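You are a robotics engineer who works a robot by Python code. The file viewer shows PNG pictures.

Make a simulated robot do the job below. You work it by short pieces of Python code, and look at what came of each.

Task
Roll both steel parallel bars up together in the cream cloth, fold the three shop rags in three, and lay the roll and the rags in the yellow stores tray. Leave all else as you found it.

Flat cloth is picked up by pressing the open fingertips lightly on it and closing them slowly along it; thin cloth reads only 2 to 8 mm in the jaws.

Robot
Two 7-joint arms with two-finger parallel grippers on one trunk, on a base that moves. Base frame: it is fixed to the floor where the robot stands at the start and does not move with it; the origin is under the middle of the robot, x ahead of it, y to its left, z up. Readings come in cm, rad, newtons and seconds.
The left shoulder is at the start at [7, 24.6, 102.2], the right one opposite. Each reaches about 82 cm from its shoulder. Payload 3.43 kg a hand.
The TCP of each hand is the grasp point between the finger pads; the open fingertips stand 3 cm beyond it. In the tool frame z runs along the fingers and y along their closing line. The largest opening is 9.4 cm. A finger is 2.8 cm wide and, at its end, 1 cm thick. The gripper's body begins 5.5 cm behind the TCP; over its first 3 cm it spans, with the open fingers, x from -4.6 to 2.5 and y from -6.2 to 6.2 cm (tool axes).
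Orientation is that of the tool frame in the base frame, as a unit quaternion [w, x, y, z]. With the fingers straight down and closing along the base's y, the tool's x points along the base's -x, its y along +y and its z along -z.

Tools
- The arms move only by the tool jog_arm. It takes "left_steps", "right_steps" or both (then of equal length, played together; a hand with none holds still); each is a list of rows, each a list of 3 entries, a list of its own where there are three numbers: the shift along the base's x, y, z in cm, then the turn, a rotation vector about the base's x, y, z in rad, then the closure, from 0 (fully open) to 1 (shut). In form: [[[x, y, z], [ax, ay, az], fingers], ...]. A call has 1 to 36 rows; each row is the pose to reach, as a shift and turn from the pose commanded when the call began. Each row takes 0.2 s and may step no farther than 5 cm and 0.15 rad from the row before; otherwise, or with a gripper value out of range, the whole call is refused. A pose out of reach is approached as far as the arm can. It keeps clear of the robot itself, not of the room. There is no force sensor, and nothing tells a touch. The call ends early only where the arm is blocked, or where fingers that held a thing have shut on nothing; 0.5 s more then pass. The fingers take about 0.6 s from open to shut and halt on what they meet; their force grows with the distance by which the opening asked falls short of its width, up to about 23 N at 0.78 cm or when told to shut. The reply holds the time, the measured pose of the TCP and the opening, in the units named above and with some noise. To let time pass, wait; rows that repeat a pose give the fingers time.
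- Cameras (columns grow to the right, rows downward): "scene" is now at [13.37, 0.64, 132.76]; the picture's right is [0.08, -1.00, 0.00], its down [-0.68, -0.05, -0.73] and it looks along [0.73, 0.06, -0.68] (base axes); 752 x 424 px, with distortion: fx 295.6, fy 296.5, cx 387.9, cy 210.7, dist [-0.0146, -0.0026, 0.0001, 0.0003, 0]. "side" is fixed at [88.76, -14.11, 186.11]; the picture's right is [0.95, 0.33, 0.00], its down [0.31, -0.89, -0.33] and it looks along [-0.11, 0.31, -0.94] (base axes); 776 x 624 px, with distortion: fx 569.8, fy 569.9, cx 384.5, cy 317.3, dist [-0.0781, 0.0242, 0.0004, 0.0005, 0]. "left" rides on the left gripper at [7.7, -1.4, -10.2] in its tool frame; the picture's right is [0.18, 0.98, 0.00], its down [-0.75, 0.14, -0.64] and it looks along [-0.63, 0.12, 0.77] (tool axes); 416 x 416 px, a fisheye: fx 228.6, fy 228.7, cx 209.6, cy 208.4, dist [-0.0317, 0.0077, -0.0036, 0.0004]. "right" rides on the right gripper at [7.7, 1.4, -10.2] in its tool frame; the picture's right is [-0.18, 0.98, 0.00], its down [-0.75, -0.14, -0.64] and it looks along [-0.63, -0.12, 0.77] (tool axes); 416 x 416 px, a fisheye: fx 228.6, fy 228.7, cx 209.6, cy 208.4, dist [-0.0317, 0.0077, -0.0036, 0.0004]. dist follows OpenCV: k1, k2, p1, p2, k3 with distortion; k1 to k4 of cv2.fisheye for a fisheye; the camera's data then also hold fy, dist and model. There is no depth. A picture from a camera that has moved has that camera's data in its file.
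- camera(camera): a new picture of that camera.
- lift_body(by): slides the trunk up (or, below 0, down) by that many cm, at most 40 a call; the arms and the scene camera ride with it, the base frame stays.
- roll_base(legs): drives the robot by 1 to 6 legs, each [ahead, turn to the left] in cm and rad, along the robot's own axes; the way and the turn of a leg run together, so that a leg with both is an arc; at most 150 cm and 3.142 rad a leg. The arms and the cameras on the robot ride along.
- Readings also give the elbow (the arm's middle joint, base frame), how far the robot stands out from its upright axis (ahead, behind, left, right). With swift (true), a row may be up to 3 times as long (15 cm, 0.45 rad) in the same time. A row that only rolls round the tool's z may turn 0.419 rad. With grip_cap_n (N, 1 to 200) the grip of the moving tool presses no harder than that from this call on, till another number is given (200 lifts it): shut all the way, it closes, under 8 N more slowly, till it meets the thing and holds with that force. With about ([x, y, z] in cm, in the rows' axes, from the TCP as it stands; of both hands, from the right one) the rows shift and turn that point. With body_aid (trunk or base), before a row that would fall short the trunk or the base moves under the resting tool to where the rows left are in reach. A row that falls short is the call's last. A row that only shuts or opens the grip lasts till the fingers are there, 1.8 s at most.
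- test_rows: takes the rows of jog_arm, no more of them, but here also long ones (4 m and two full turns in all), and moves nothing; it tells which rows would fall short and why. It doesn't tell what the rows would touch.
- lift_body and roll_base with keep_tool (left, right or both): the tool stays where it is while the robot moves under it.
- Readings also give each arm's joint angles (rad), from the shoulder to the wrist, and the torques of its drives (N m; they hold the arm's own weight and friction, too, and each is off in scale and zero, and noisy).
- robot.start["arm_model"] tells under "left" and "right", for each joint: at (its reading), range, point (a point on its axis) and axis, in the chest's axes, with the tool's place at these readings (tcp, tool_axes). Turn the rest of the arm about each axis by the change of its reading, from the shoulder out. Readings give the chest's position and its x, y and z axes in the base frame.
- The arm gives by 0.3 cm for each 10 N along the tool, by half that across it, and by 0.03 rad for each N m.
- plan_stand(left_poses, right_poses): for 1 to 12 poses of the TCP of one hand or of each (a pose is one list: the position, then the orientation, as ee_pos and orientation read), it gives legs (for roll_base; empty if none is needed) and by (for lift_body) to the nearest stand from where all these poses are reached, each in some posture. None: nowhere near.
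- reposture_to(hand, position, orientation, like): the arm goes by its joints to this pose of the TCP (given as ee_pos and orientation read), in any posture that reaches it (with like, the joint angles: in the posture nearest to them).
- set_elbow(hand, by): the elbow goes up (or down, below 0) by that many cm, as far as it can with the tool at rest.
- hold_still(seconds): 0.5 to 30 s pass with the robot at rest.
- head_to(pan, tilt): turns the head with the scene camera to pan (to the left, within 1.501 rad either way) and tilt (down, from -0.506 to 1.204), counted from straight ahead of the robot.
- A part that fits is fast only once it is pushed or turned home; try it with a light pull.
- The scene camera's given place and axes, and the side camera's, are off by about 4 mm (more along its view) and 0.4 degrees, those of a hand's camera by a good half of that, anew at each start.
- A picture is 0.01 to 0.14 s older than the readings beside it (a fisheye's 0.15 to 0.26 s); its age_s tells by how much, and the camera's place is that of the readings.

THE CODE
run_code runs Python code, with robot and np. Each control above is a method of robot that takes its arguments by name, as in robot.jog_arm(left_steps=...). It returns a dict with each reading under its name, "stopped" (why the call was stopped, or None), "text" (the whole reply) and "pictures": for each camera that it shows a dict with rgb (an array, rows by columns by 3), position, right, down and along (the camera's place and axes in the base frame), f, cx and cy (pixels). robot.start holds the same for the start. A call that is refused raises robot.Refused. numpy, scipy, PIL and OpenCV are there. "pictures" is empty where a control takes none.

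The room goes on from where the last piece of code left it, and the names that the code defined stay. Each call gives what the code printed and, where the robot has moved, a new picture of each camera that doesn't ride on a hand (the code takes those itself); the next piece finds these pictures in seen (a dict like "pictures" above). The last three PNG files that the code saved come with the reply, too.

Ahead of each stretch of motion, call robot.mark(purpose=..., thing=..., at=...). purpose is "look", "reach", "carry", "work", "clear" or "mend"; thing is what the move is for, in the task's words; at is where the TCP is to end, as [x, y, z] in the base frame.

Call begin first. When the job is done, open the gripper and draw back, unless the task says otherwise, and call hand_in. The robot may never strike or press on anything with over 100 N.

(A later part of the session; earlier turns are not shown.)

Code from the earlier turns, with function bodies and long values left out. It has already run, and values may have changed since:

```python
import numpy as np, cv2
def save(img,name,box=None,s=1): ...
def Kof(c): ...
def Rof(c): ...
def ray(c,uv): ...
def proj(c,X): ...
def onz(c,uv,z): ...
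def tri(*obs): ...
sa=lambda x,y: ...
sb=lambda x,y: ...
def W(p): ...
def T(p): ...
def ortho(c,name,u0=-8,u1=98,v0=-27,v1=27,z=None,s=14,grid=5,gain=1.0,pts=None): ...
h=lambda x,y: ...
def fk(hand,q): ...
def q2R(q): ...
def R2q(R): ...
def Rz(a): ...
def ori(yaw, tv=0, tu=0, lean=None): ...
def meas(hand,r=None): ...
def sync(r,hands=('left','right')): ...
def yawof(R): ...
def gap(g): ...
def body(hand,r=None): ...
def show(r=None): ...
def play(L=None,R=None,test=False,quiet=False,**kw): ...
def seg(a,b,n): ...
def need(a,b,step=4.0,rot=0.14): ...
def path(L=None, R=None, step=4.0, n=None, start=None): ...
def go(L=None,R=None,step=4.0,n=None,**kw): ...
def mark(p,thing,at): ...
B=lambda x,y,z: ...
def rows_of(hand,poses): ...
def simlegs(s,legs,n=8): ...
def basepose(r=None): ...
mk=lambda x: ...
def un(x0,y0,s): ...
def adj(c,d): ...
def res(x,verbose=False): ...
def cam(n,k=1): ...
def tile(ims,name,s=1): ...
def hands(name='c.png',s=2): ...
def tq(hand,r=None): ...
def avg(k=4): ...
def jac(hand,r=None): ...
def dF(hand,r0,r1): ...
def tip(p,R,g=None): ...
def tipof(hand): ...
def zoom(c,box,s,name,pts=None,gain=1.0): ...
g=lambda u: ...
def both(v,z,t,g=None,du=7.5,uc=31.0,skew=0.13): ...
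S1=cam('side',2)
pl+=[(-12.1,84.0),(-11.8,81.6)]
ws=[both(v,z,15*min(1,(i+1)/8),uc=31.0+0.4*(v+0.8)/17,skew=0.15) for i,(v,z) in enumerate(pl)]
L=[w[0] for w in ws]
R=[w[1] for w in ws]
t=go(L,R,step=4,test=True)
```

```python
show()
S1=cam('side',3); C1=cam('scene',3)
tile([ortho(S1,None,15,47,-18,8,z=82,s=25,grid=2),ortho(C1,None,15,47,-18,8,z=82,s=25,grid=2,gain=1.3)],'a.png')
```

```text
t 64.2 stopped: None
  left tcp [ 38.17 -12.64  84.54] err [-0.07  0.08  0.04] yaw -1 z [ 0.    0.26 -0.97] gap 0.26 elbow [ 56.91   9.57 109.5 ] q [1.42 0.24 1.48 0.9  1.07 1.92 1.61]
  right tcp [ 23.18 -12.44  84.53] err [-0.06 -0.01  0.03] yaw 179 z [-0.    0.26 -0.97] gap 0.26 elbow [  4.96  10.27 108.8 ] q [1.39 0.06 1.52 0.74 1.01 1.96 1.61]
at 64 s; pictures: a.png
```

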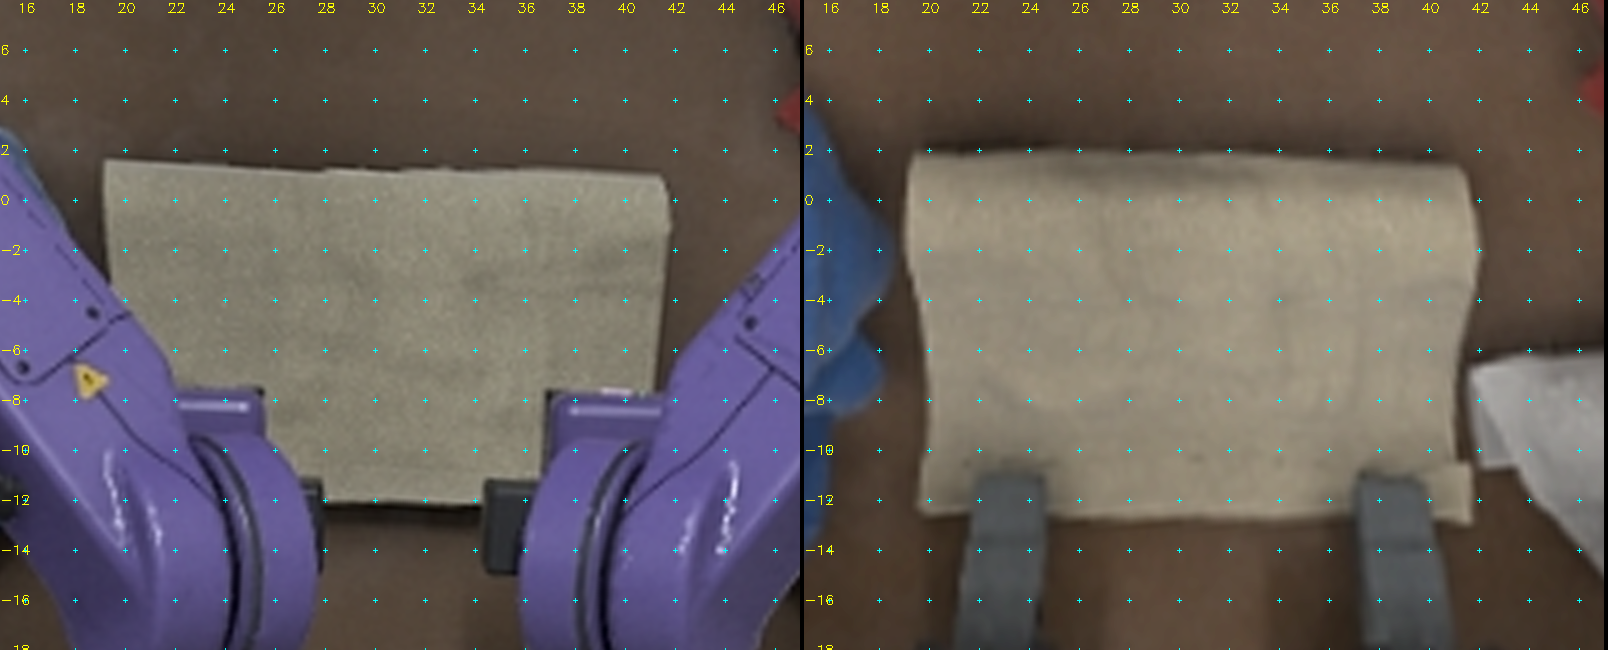

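```python
ws=[both(-12.5,81.0,6,uc=30.7),both(-12.7,80.5,0,gap(1.6),uc=30.7),both(-13.2,80.28,0,gap(1.8),uc=30.7),both(-16.3,80.28,0,gap(1.8),uc=30.7),both(-16.5,83.5,0,gap(2.5),uc=30.7)]
L=[w[0] for w in ws];R=[w[1] for w in ws]
t=go(L,R,step=[1,1,1,1,3],test=True)
if 'every row' in t['text']:
    mark('work','cream cloth',R[-2][0])
    go(L,R,step=[1,1,1,1,3],n=[2,3,1,0,0])
    ca,cb=hands(); C1=cam('scene',2); ortho(C1,'a.png',15,47,-20,8,z=80.5,s=25,grid=2,gain=1.3)
```

```text
test: 10 rows; every row is in reach
t 67.3 stopped: None
  left tcp [ 38.18 -16.58  86.55] err [-0.02  0.05  0.05] yaw -1 z [-0. -0. -1.] gap 2.55 elbow [ 58.7    9.69 110.3 ] q [1.44 0.3  1.52 1.03 0.98 1.72 1.78]
  right tcp [ 23.22 -16.37  86.59] err [ 0.02 -0.    0.09] yaw 179 z [-0.  0. -1.] gap 2.44 elbow [  3.04  10.09 109.7 ] q [1.42 0.12 1.57 0.87 0.92 1.76 1.78]
at 67 s; pictures: scene, side, c.png, a.png
```

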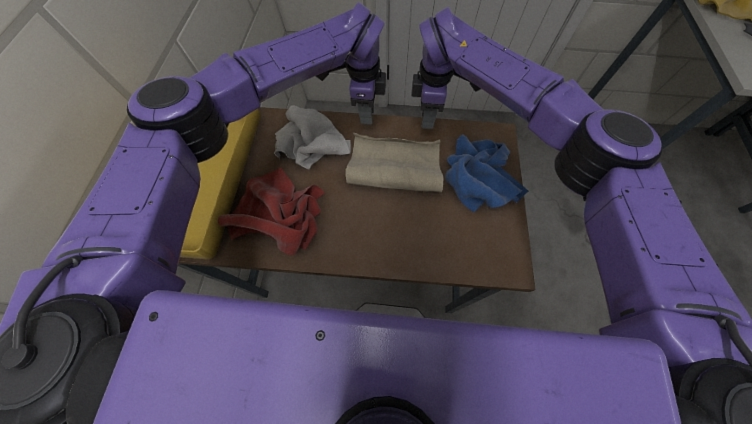

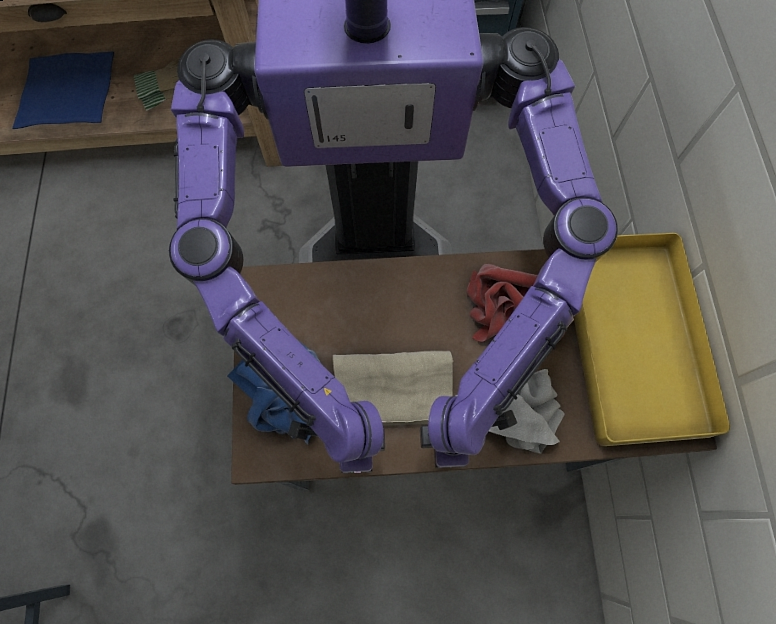

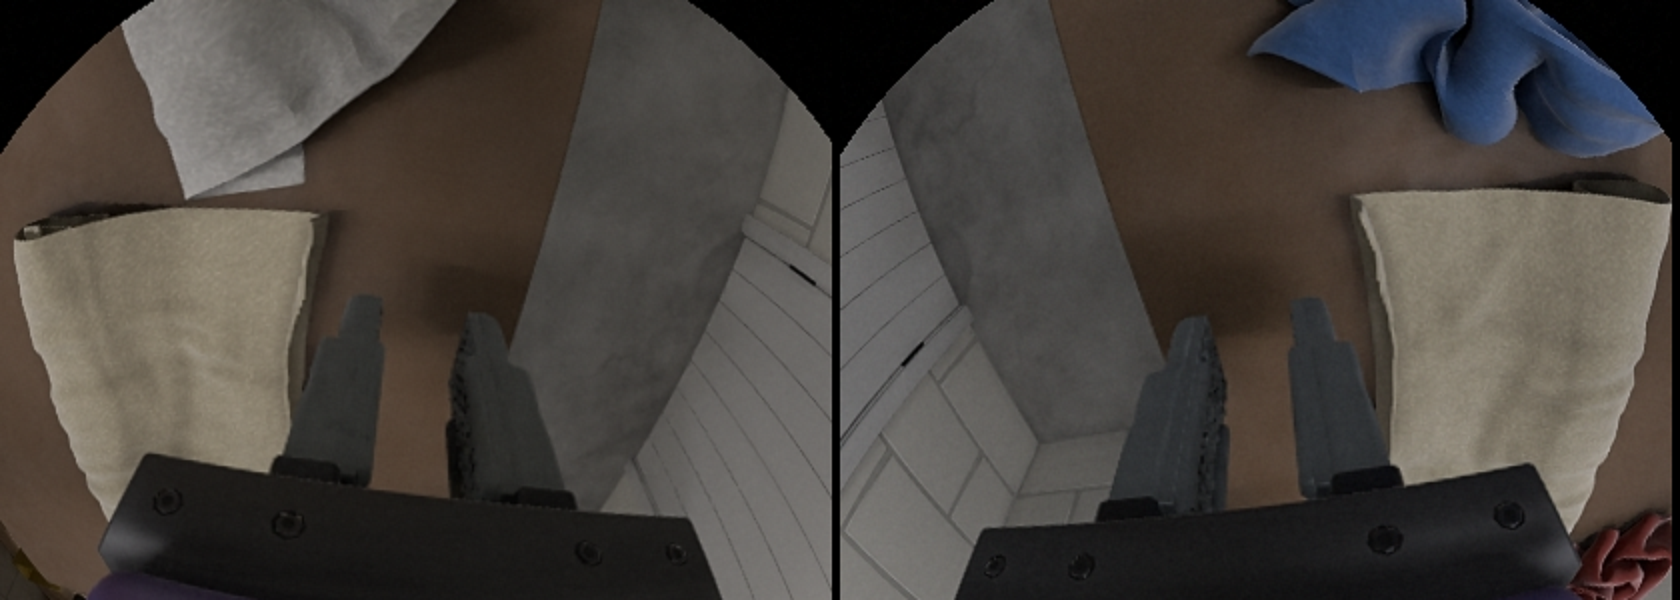

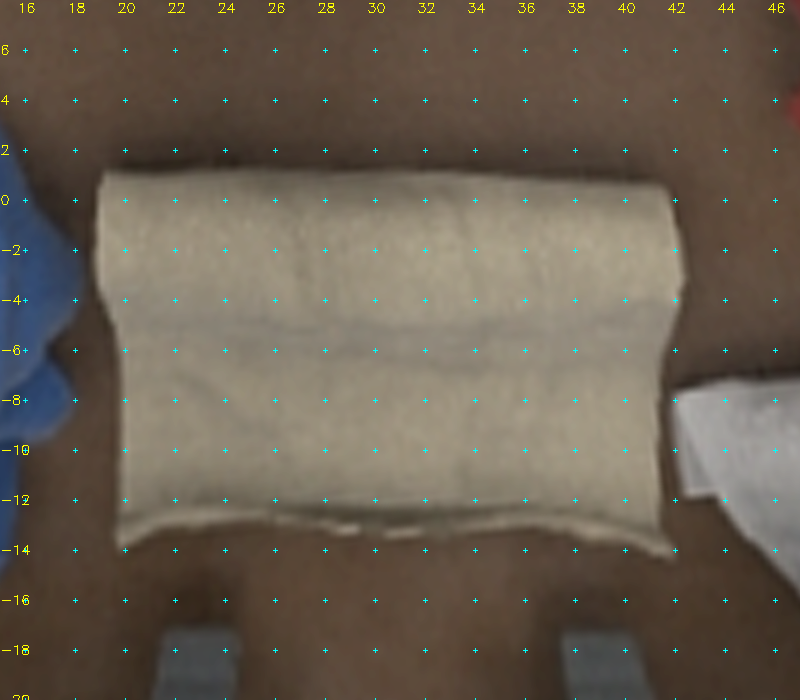

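```python
def hold(C,u,yaw,t,d,g=None):
    R=ori(yaw,t); return tip(np.array([u,C[0],C[1]])+d*R[:,2],R,g)
def chain(Cv,Cz,tA,off=1.8):
    uA,uB=31+off,31-off; tB=tA+90
    L=[tip([35,-8,86],ori(-1),gap(5)),tip([uA,-0.8,85.5],ori(-1),gap(6)),tip([uA,-0.8,80.6],ori(-1)),hold((-0.8,87),uA,-1,0,.85,1),hold((Cv,Cz),uA,-1,tA,.85),None,None,hold((Cv,Cz),uA,-1,tA,-5,gap(4.5))]
    R=[tip([19,-10,88],ori(179),gap(5)),tip([16,-5,91],ori(179,10),gap(6.5)),tip([16,-2,93],ori(179,25)),tip([17,0,95],ori(179,40)),hold((Cv,Cz),21,179,tB,-6),hold((Cv,Cz),uB,179,tB,-4),hold((Cv,Cz),uB,179,tB,.9),None]
    return L,R
for a in [(4,90.5,-45),(5,90.5,-40),(2,90.5,-48)]:
    print(a); Lh,Rh=chain(*a); t=go(Lh,Rh,step=5,test=True)
```

```text
(4, 90.5, -45)
test: 19 rows; every row is in reach
(5, 90.5, -40)
test: 18 rows; every row is in reach
(2, 90.5, -48)
test: 19 rows; every row is in reach
at 67 s; pictures: scene, side
```

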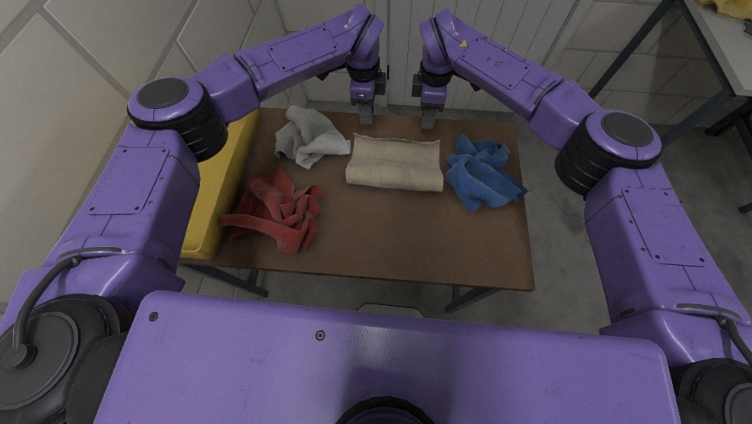

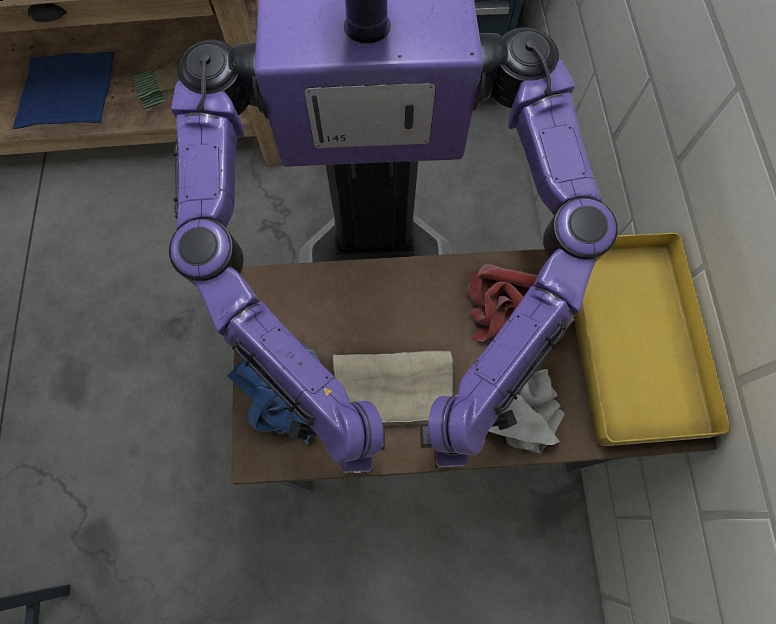

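```python
Lh,Rh=chain(4,90.5,-45,off=1.75)
mark('reach','roll',Lh[2][0])
go(Lh[:3],[tip([19,-10,88],ori(179),gap(5)),tip([15,-4,90],ori(179,10),gap(6.5)),tip([14,-2,91],ori(179,25))],step=[4,4,1.7])
ca,cb=hands('b.png')
go([(None,None,1)],None,n=[6])
ca,cb=hands()
```

```text
t 70.2 stopped: None
  left tcp [32.75 -0.87 83.64] err [ 0.   -0.07  0.04] yaw -1 z [-0.  0. -1.] gap 6.03 elbow [ 63.59  11.54 107.6 ] q [1.33 0.47 1.52 1.71 0.81 1.73 2.29]
  right tcp [13.97 -3.27 93.79] err [-0.03 -0.    0.07] yaw 179 z [-0.    0.42 -0.91] gap 6.44 elbow [ -9.08  13.   113.6 ] q [1.56 0.56 1.5  1.43 1.1  2.23 1.67]
t 77.0 stopped: None
  left tcp [32.68 -0.87 83.76] err [-0.07 -0.07  0.16] yaw -1 z [-0.  0. -1.] gap 2.77 elbow [ 63.5   11.58 107.7 ] q [1.33 0.47 1.52 1.71 0.81 1.73 2.29]
  right tcp [13.98 -3.25 93.8 ] err [-0.02  0.02  0.08] yaw 179 z [-0.    0.42 -0.91] gap 6.44 elbow [ -9.08  13.   113.6 ] q [1.56 0.56 1.5  1.43 1.1  2.23 1.67]
at 77 s; pictures: scene, side, b.png, c.png
```

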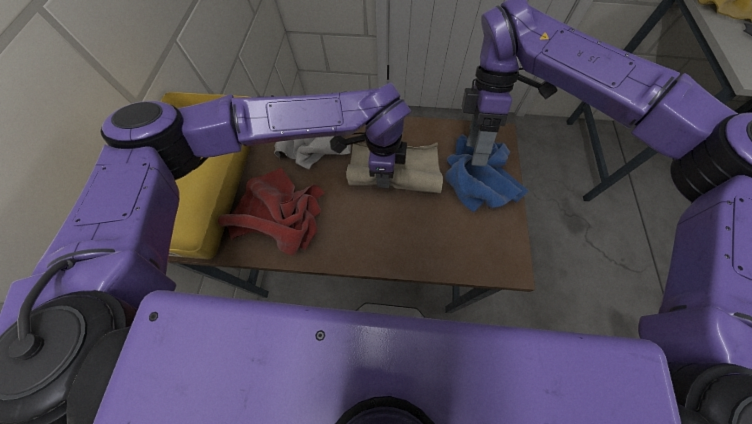

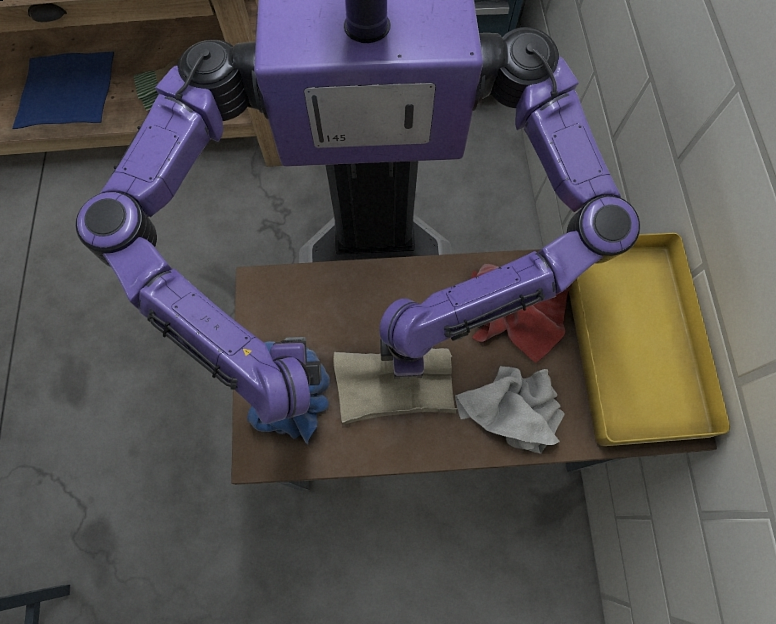

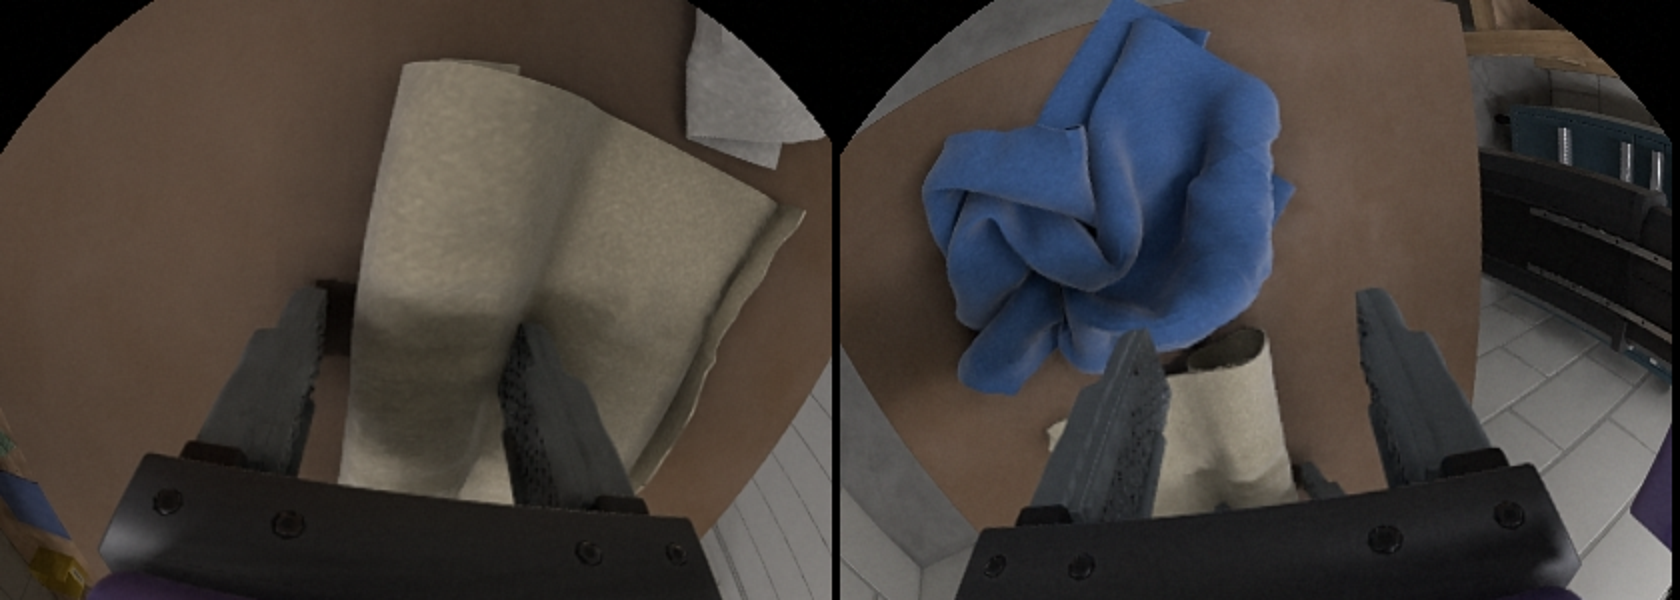

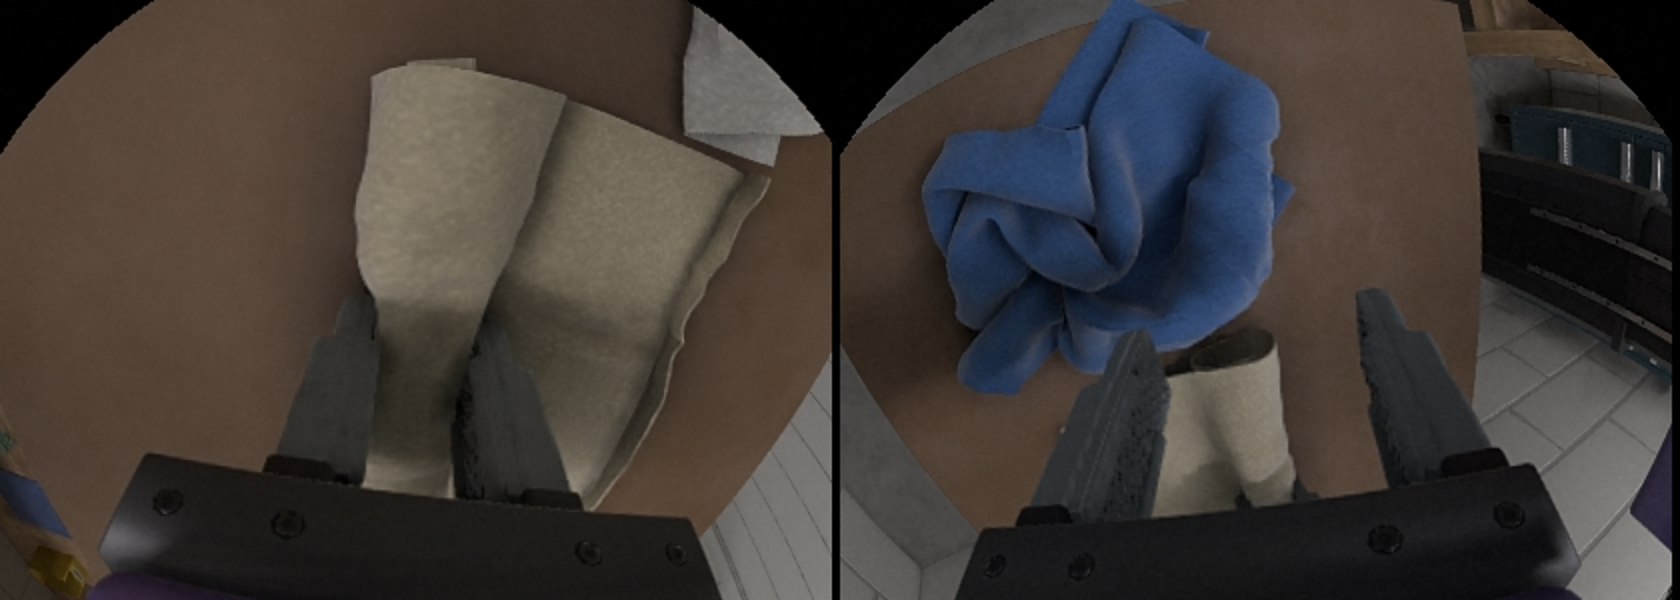

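```python
uA,uB=32.75,29.25
mark('work','roll',hold((4,90.5),uA,-1,-45,.85)[0])
go([hold((-0.8,84.0),uA,-1,0,.85)],None,step=1.0)
ca,cb=hands(); C1=cam('scene',2); zoom(C1,(320,120,470,220),8,'a.png',gain=1.3)
```

```text
t 78.3 stopped: None
  left tcp [32.72 -0.89 86.18] err [-0.03 -0.09  0.03] yaw -1 z [ 0.  0. -1.] gap 2.77 elbow [ 63.74  11.37 109.  ] q [1.38 0.48 1.53 1.74 0.83 1.78 2.28]
  right tcp [13.97 -3.32 93.78] err [-0.03 -0.05  0.06] yaw 179 z [-0.    0.42 -0.91] gap 6.44 elbow [ -9.08  13.   113.6 ] q [1.56 0.56 1.5  1.43 1.1  2.23 1.66]
at 78 s; pictures: scene, side, c.png, a.png
```

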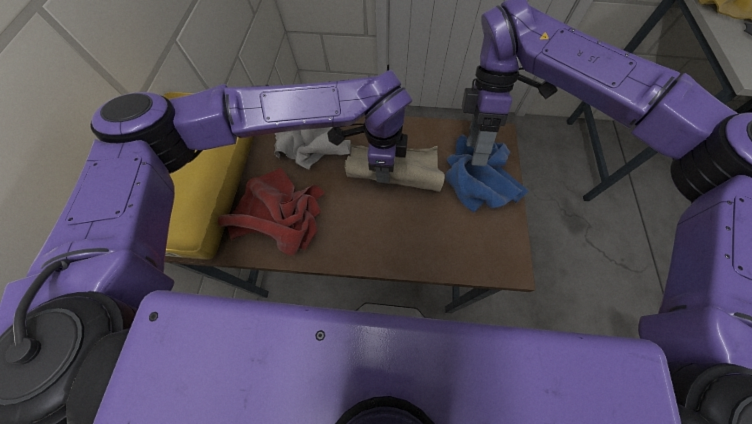

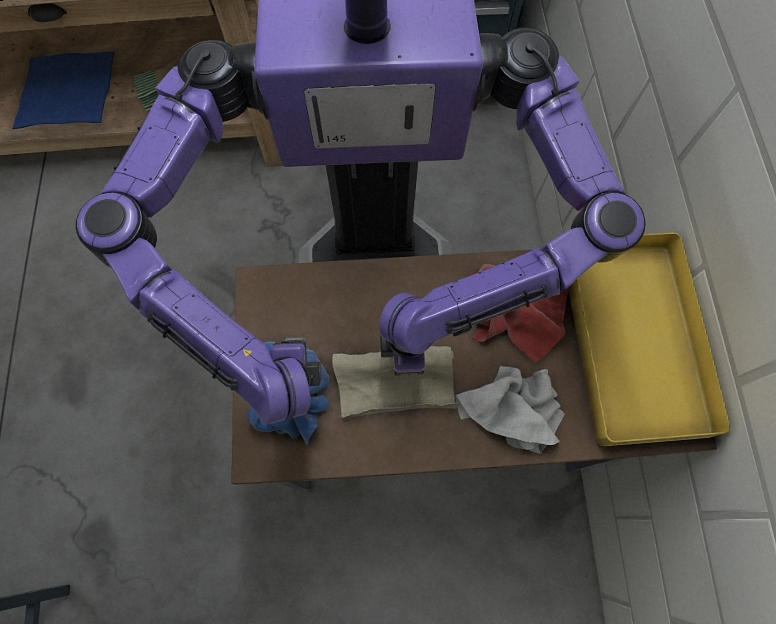

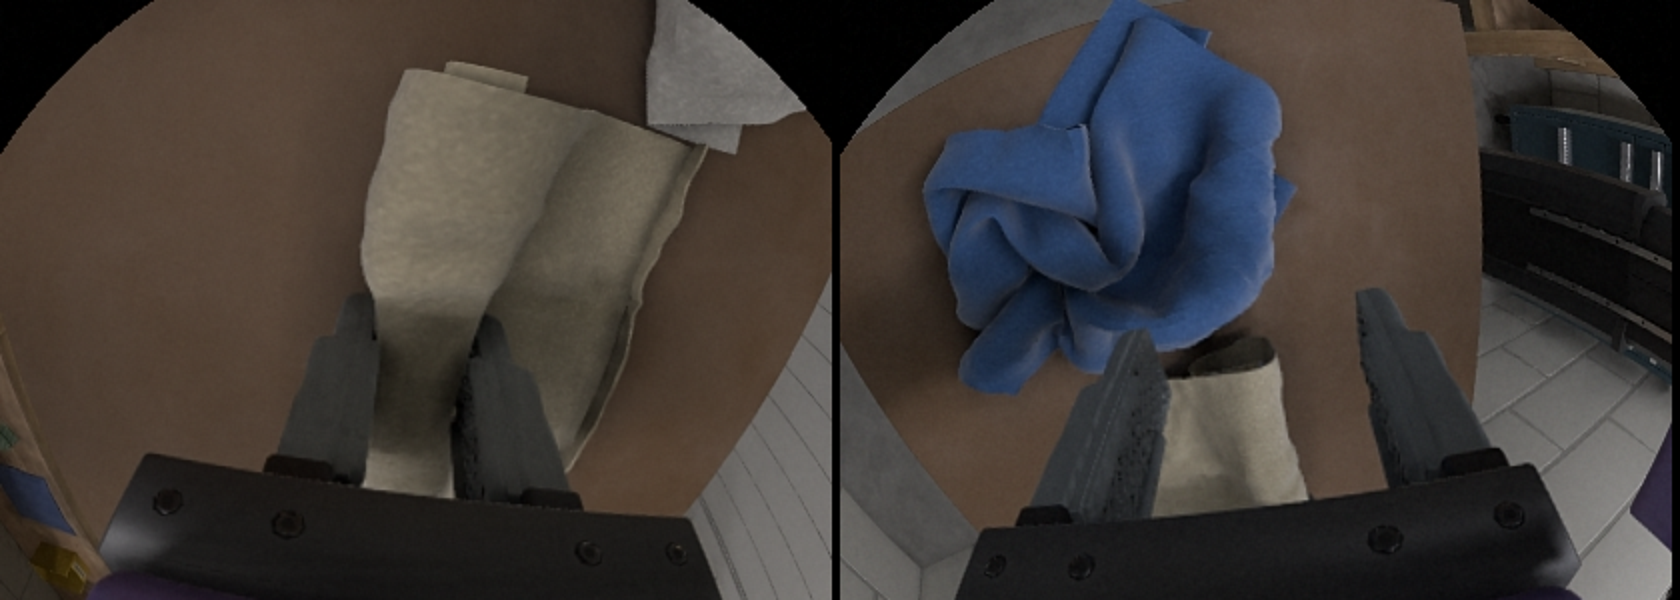

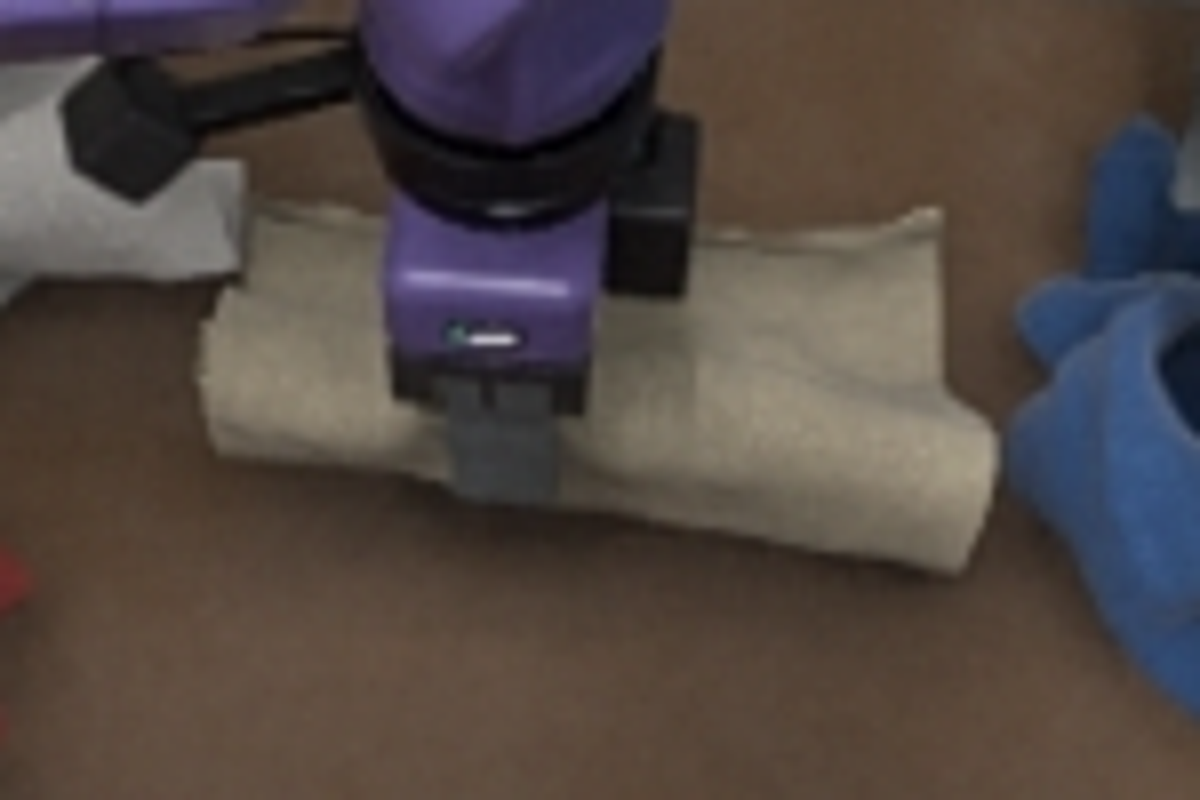

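```python
zc=82.85; vc=5.0
La=[hold((-0.8,81.5),uA,-1,0,.85),hold((0.6,81.8),uA,-1,-15,.85),hold((2.6,82.3),uA,-1,-30,.85),hold((vc,zc),uA,-1,-45,.85)]
def holdB(d,g,u=uB,t=45,b=0.0,C=None):
    # b: shift of the TCP toward the upper (near) finger
    R=ori(179,t); C=C or (vc,zc); up=np.array([0,np.cos(np.radians(t)),np.sin(np.radians(t))])
    return tip(np.array([u,C[0],C[1]])+d*R[:,2]+b*up,R,g)
Ra=[None,tip([15,-1,91],ori(179,30)),tip([16,0,90],ori(179,38)),holdB(-6.5,gap(5.6),u=19,b=0.9)]
Rb=[holdB(-4.5,gap(5.6),b=0.9),holdB(0.6,gap(5.6),b=0.9)]
t=go(La+[None,None],Ra+Rb,test=True)
if 'every row' in t['text']:
    mark('work','roll',La[-1][0])
    go(La,Ra,step=[1.2,1.2,1.2,1.5])
    ca,cb=hands(); S1=cam('side',2); zoom(S1,(320,300,470,420),7,'a.png')
```

```text
test: 12 rows; every row is in reach
t 81.2 stopped: None
  left tcp [32.7   6.48 84.34] err [-0.05 -0.04 -0.03] yaw -0 z [ 0.   -0.7  -0.71] gap 2.77 elbow [ 64.59  12.64 105.4 ] q [ 1.27  0.5   1.23  2.27 -0.36  2.02  2.8 ]
  right tcp [18.99 -1.11 90.22] err [-0.01 -0.02  0.02] yaw 179 z [-0.    0.71 -0.71] gap 5.62 elbow [ -1.96  10.56 111.3 ] q [1.49 0.3  1.37 1.1  1.22 2.44 1.46]
at 81 s; pictures: scene, side, c.png, a.png
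```

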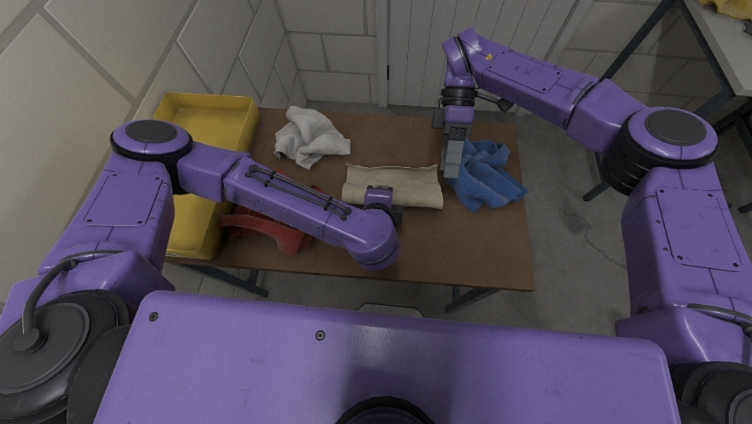

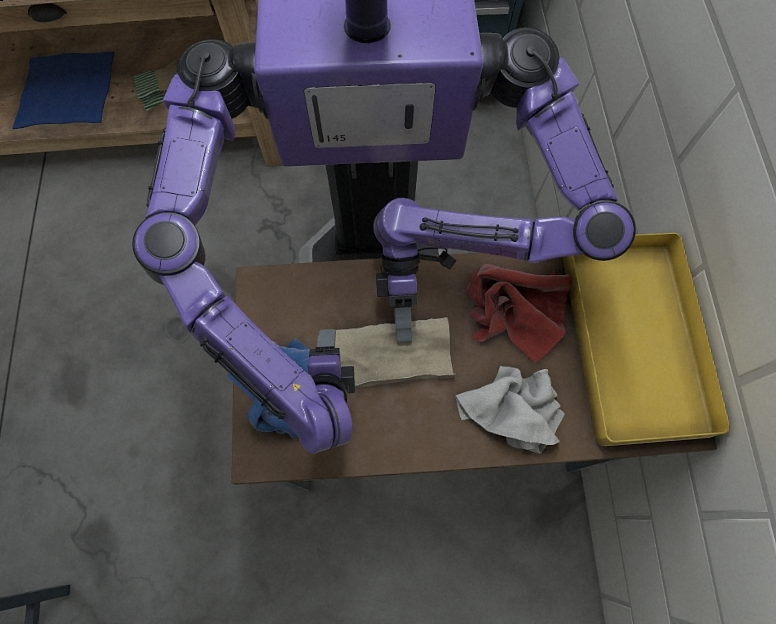

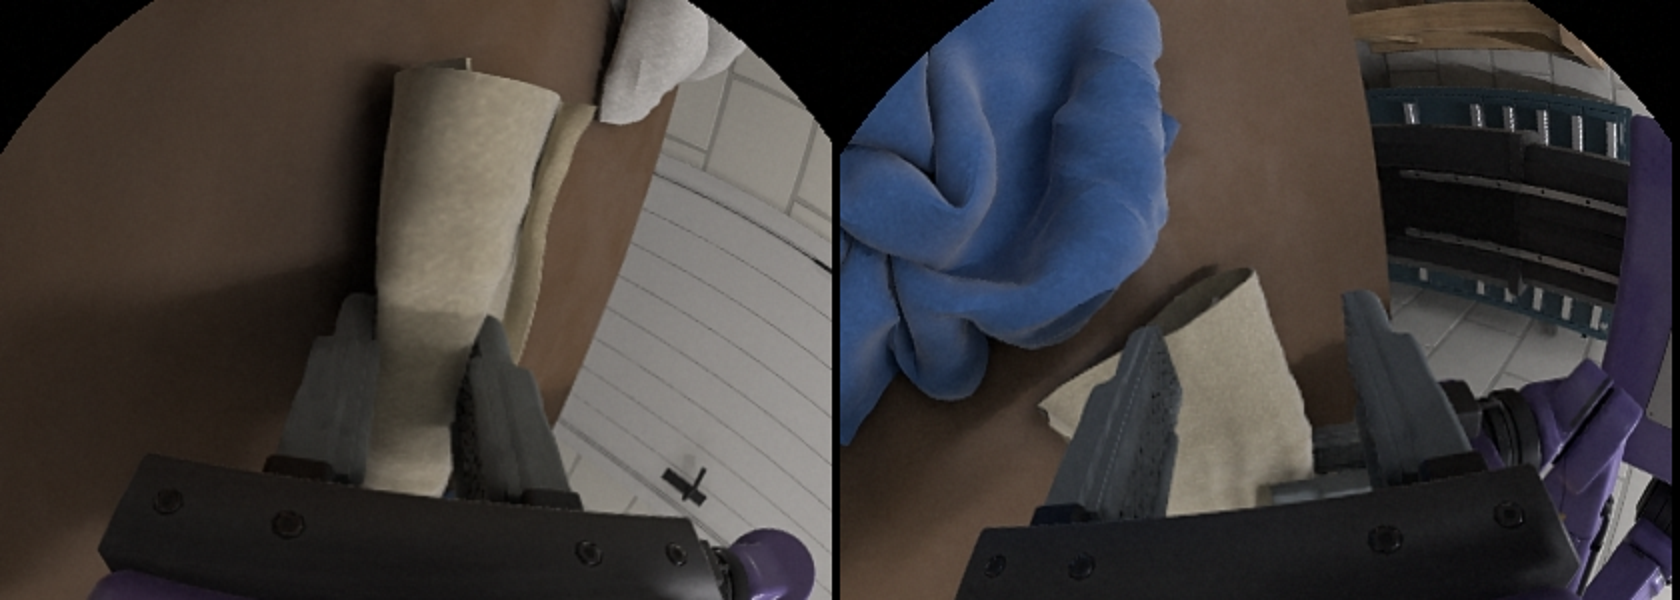

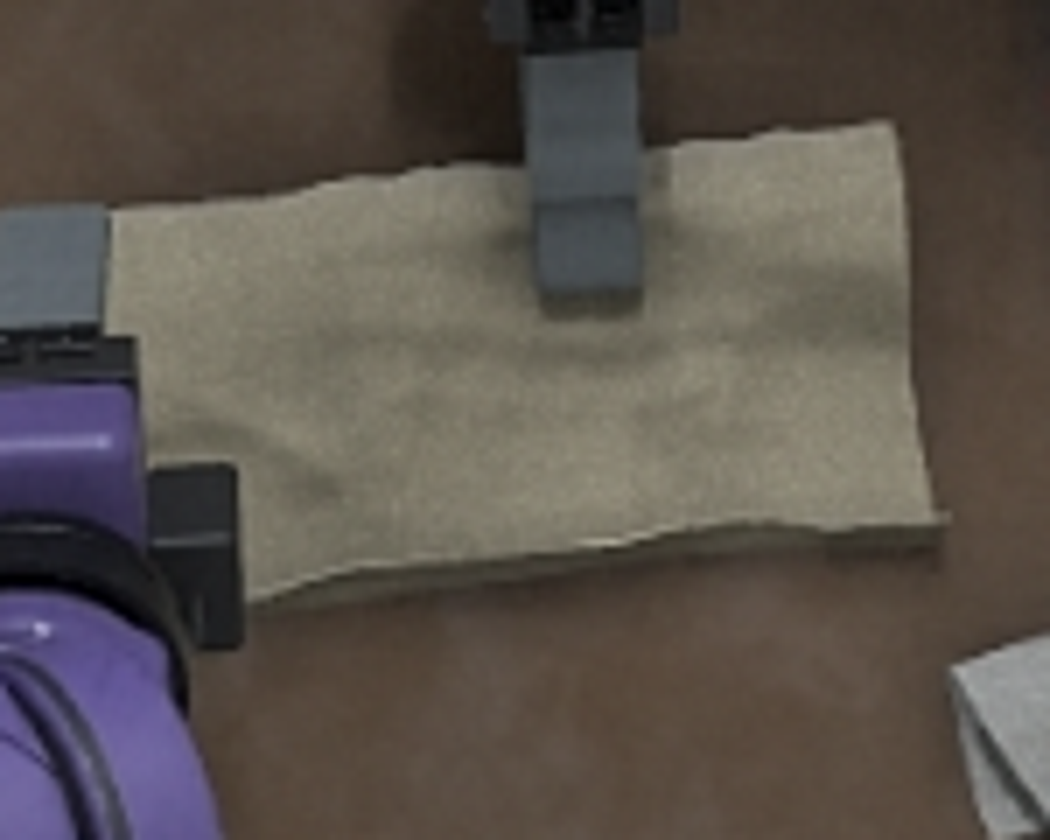

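```python
show()
mark('work','roll',holdB(0.8,1)[0])
o=go(None,[holdB(-5,gap(5.6),b=0.6),holdB(0.15,gap(5.6),b=0.5)],step=[3,1.3])
ca,cb=hands()
```

```text
t 81.2 stopped: None
  left tcp [32.7   6.48 84.34] err [-0.05 -0.04 -0.03] yaw -0 z [ 0.   -0.7  -0.71] gap 2.77 elbow [ 64.59  12.64 105.4 ] q [ 1.27  0.5   1.23  2.27 -0.36  2.02  2.8 ]
  right tcp [18.99 -1.11 90.22] err [-0.01 -0.02  0.02] yaw 179 z [-0.    0.71 -0.71] gap 5.62 elbow [ -1.96  10.56 111.3 ] q [1.49 0.3  1.37 1.1  1.22 2.44 1.46]
t 83.3 stopped: None
  left tcp [32.71  6.83 84.2 ] err [-0.04  0.31 -0.17] yaw -1 z [-0.   -0.69 -0.72] gap 2.81 elbow [ 64.76  12.79 105.4 ] q [ 1.27  0.51  1.23  2.27 -0.35  2.01  2.79]
  right tcp [29.23  2.9  85.67] err [-0.02 -0.43  0.45] yaw 179 z [ 0.    0.7  -0.71] gap 5.62 elbow [  4.17  10.71 106.9 ] q [1.32 0.09 1.49 1.04 1.22 2.27 1.74]
at 84 s; pictures: scene, side, c.png
```

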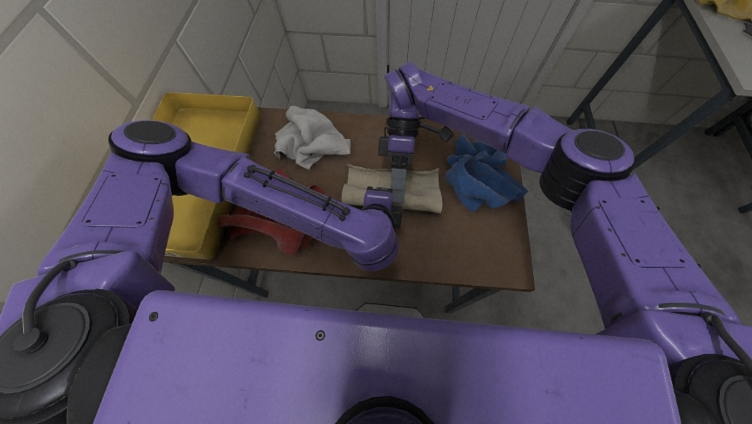

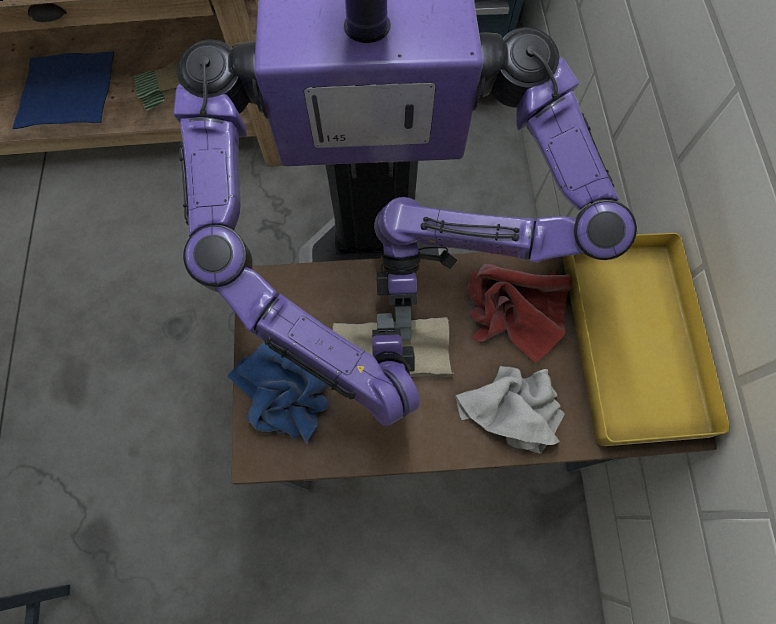

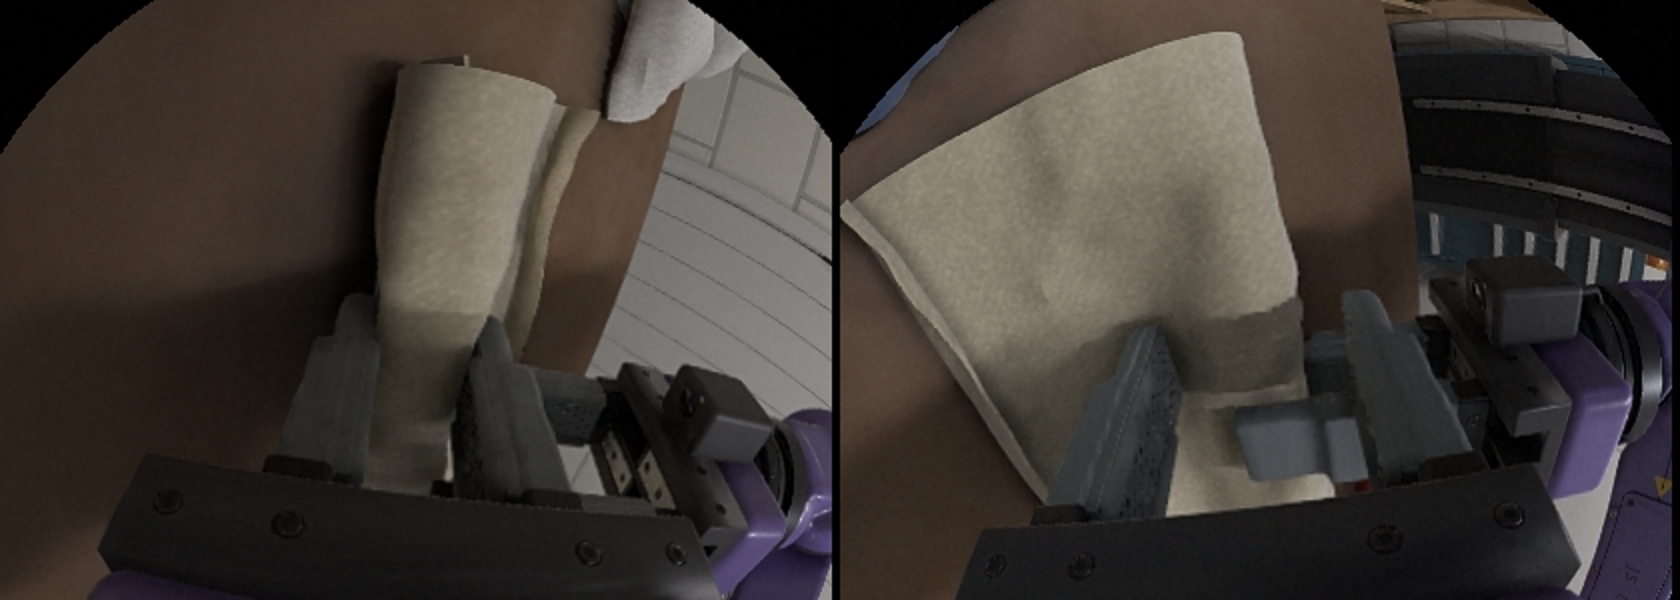

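```python
print(tq('left'),tq('right'))
mark('mend','roll',holdB(-1.6,1,b=0.5)[0])
go(None,[holdB(-1.6,gap(5.6),b=0.5)],n=[2])
print(tq('left'),tq('right'))
ca,cb=cam('left',2),cam('right',2); C1=cam('scene',3); S1=cam('side',3)
def barpts(u,b0=0.0,t=45):
    zB=np.array([0,np.sin(np.radians(t)),-np.cos(np.radians(t))]); up=np.array([0,np.cos(np.radians(t)),np.sin(np.radians(t))])
    return [np.array([u,vc,zc])+a*zB+(b+b0)*up for a in (-1.25,1.25) for b in (-1.2,0,1.2)]
pts=barpts(23.5)+barpts(27)+barpts(35)+barpts(38.5)
tile([zoom(ca,(140,10,330,250),3.5,None,pts,1.4),zoom(cb,(0,0,290,250),3.5,None,pts,1.4)],'a.png')
zoom(C1,(330,150,460,230),10,'b.png',pts,1.4)
```

```text
[15.43  0.61 12.05  1.37 -3.68 -1.08  0.  ] [16.87 -2.54  5.1   3.24  0.78  1.11  0.04]
t 85.9 stopped: None
  left tcp [32.73  6.45 84.39] err [-0.02 -0.07  0.02] yaw -1 z [-0.   -0.71 -0.71] gap 2.77 elbow [ 64.72  12.69 105.5 ] q [ 1.27  0.51  1.23  2.27 -0.36  2.01  2.8 ]
  right tcp [29.2   2.09 86.46] err [-0.05 -0.01  0.  ] yaw 179 z [-0.    0.71 -0.71] gap 5.62 elbow [  4.85  10.53 107.6 ] q [1.35 0.06 1.46 0.98 1.23 2.32 1.68]
[12.25 -1.78  8.63  3.79 -1.84 -0.57  0.03] [28.38 -1.49  9.21  1.24  0.54  0.91  0.01]
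at 86 s; pictures: scene, side, a.png, b.png
```

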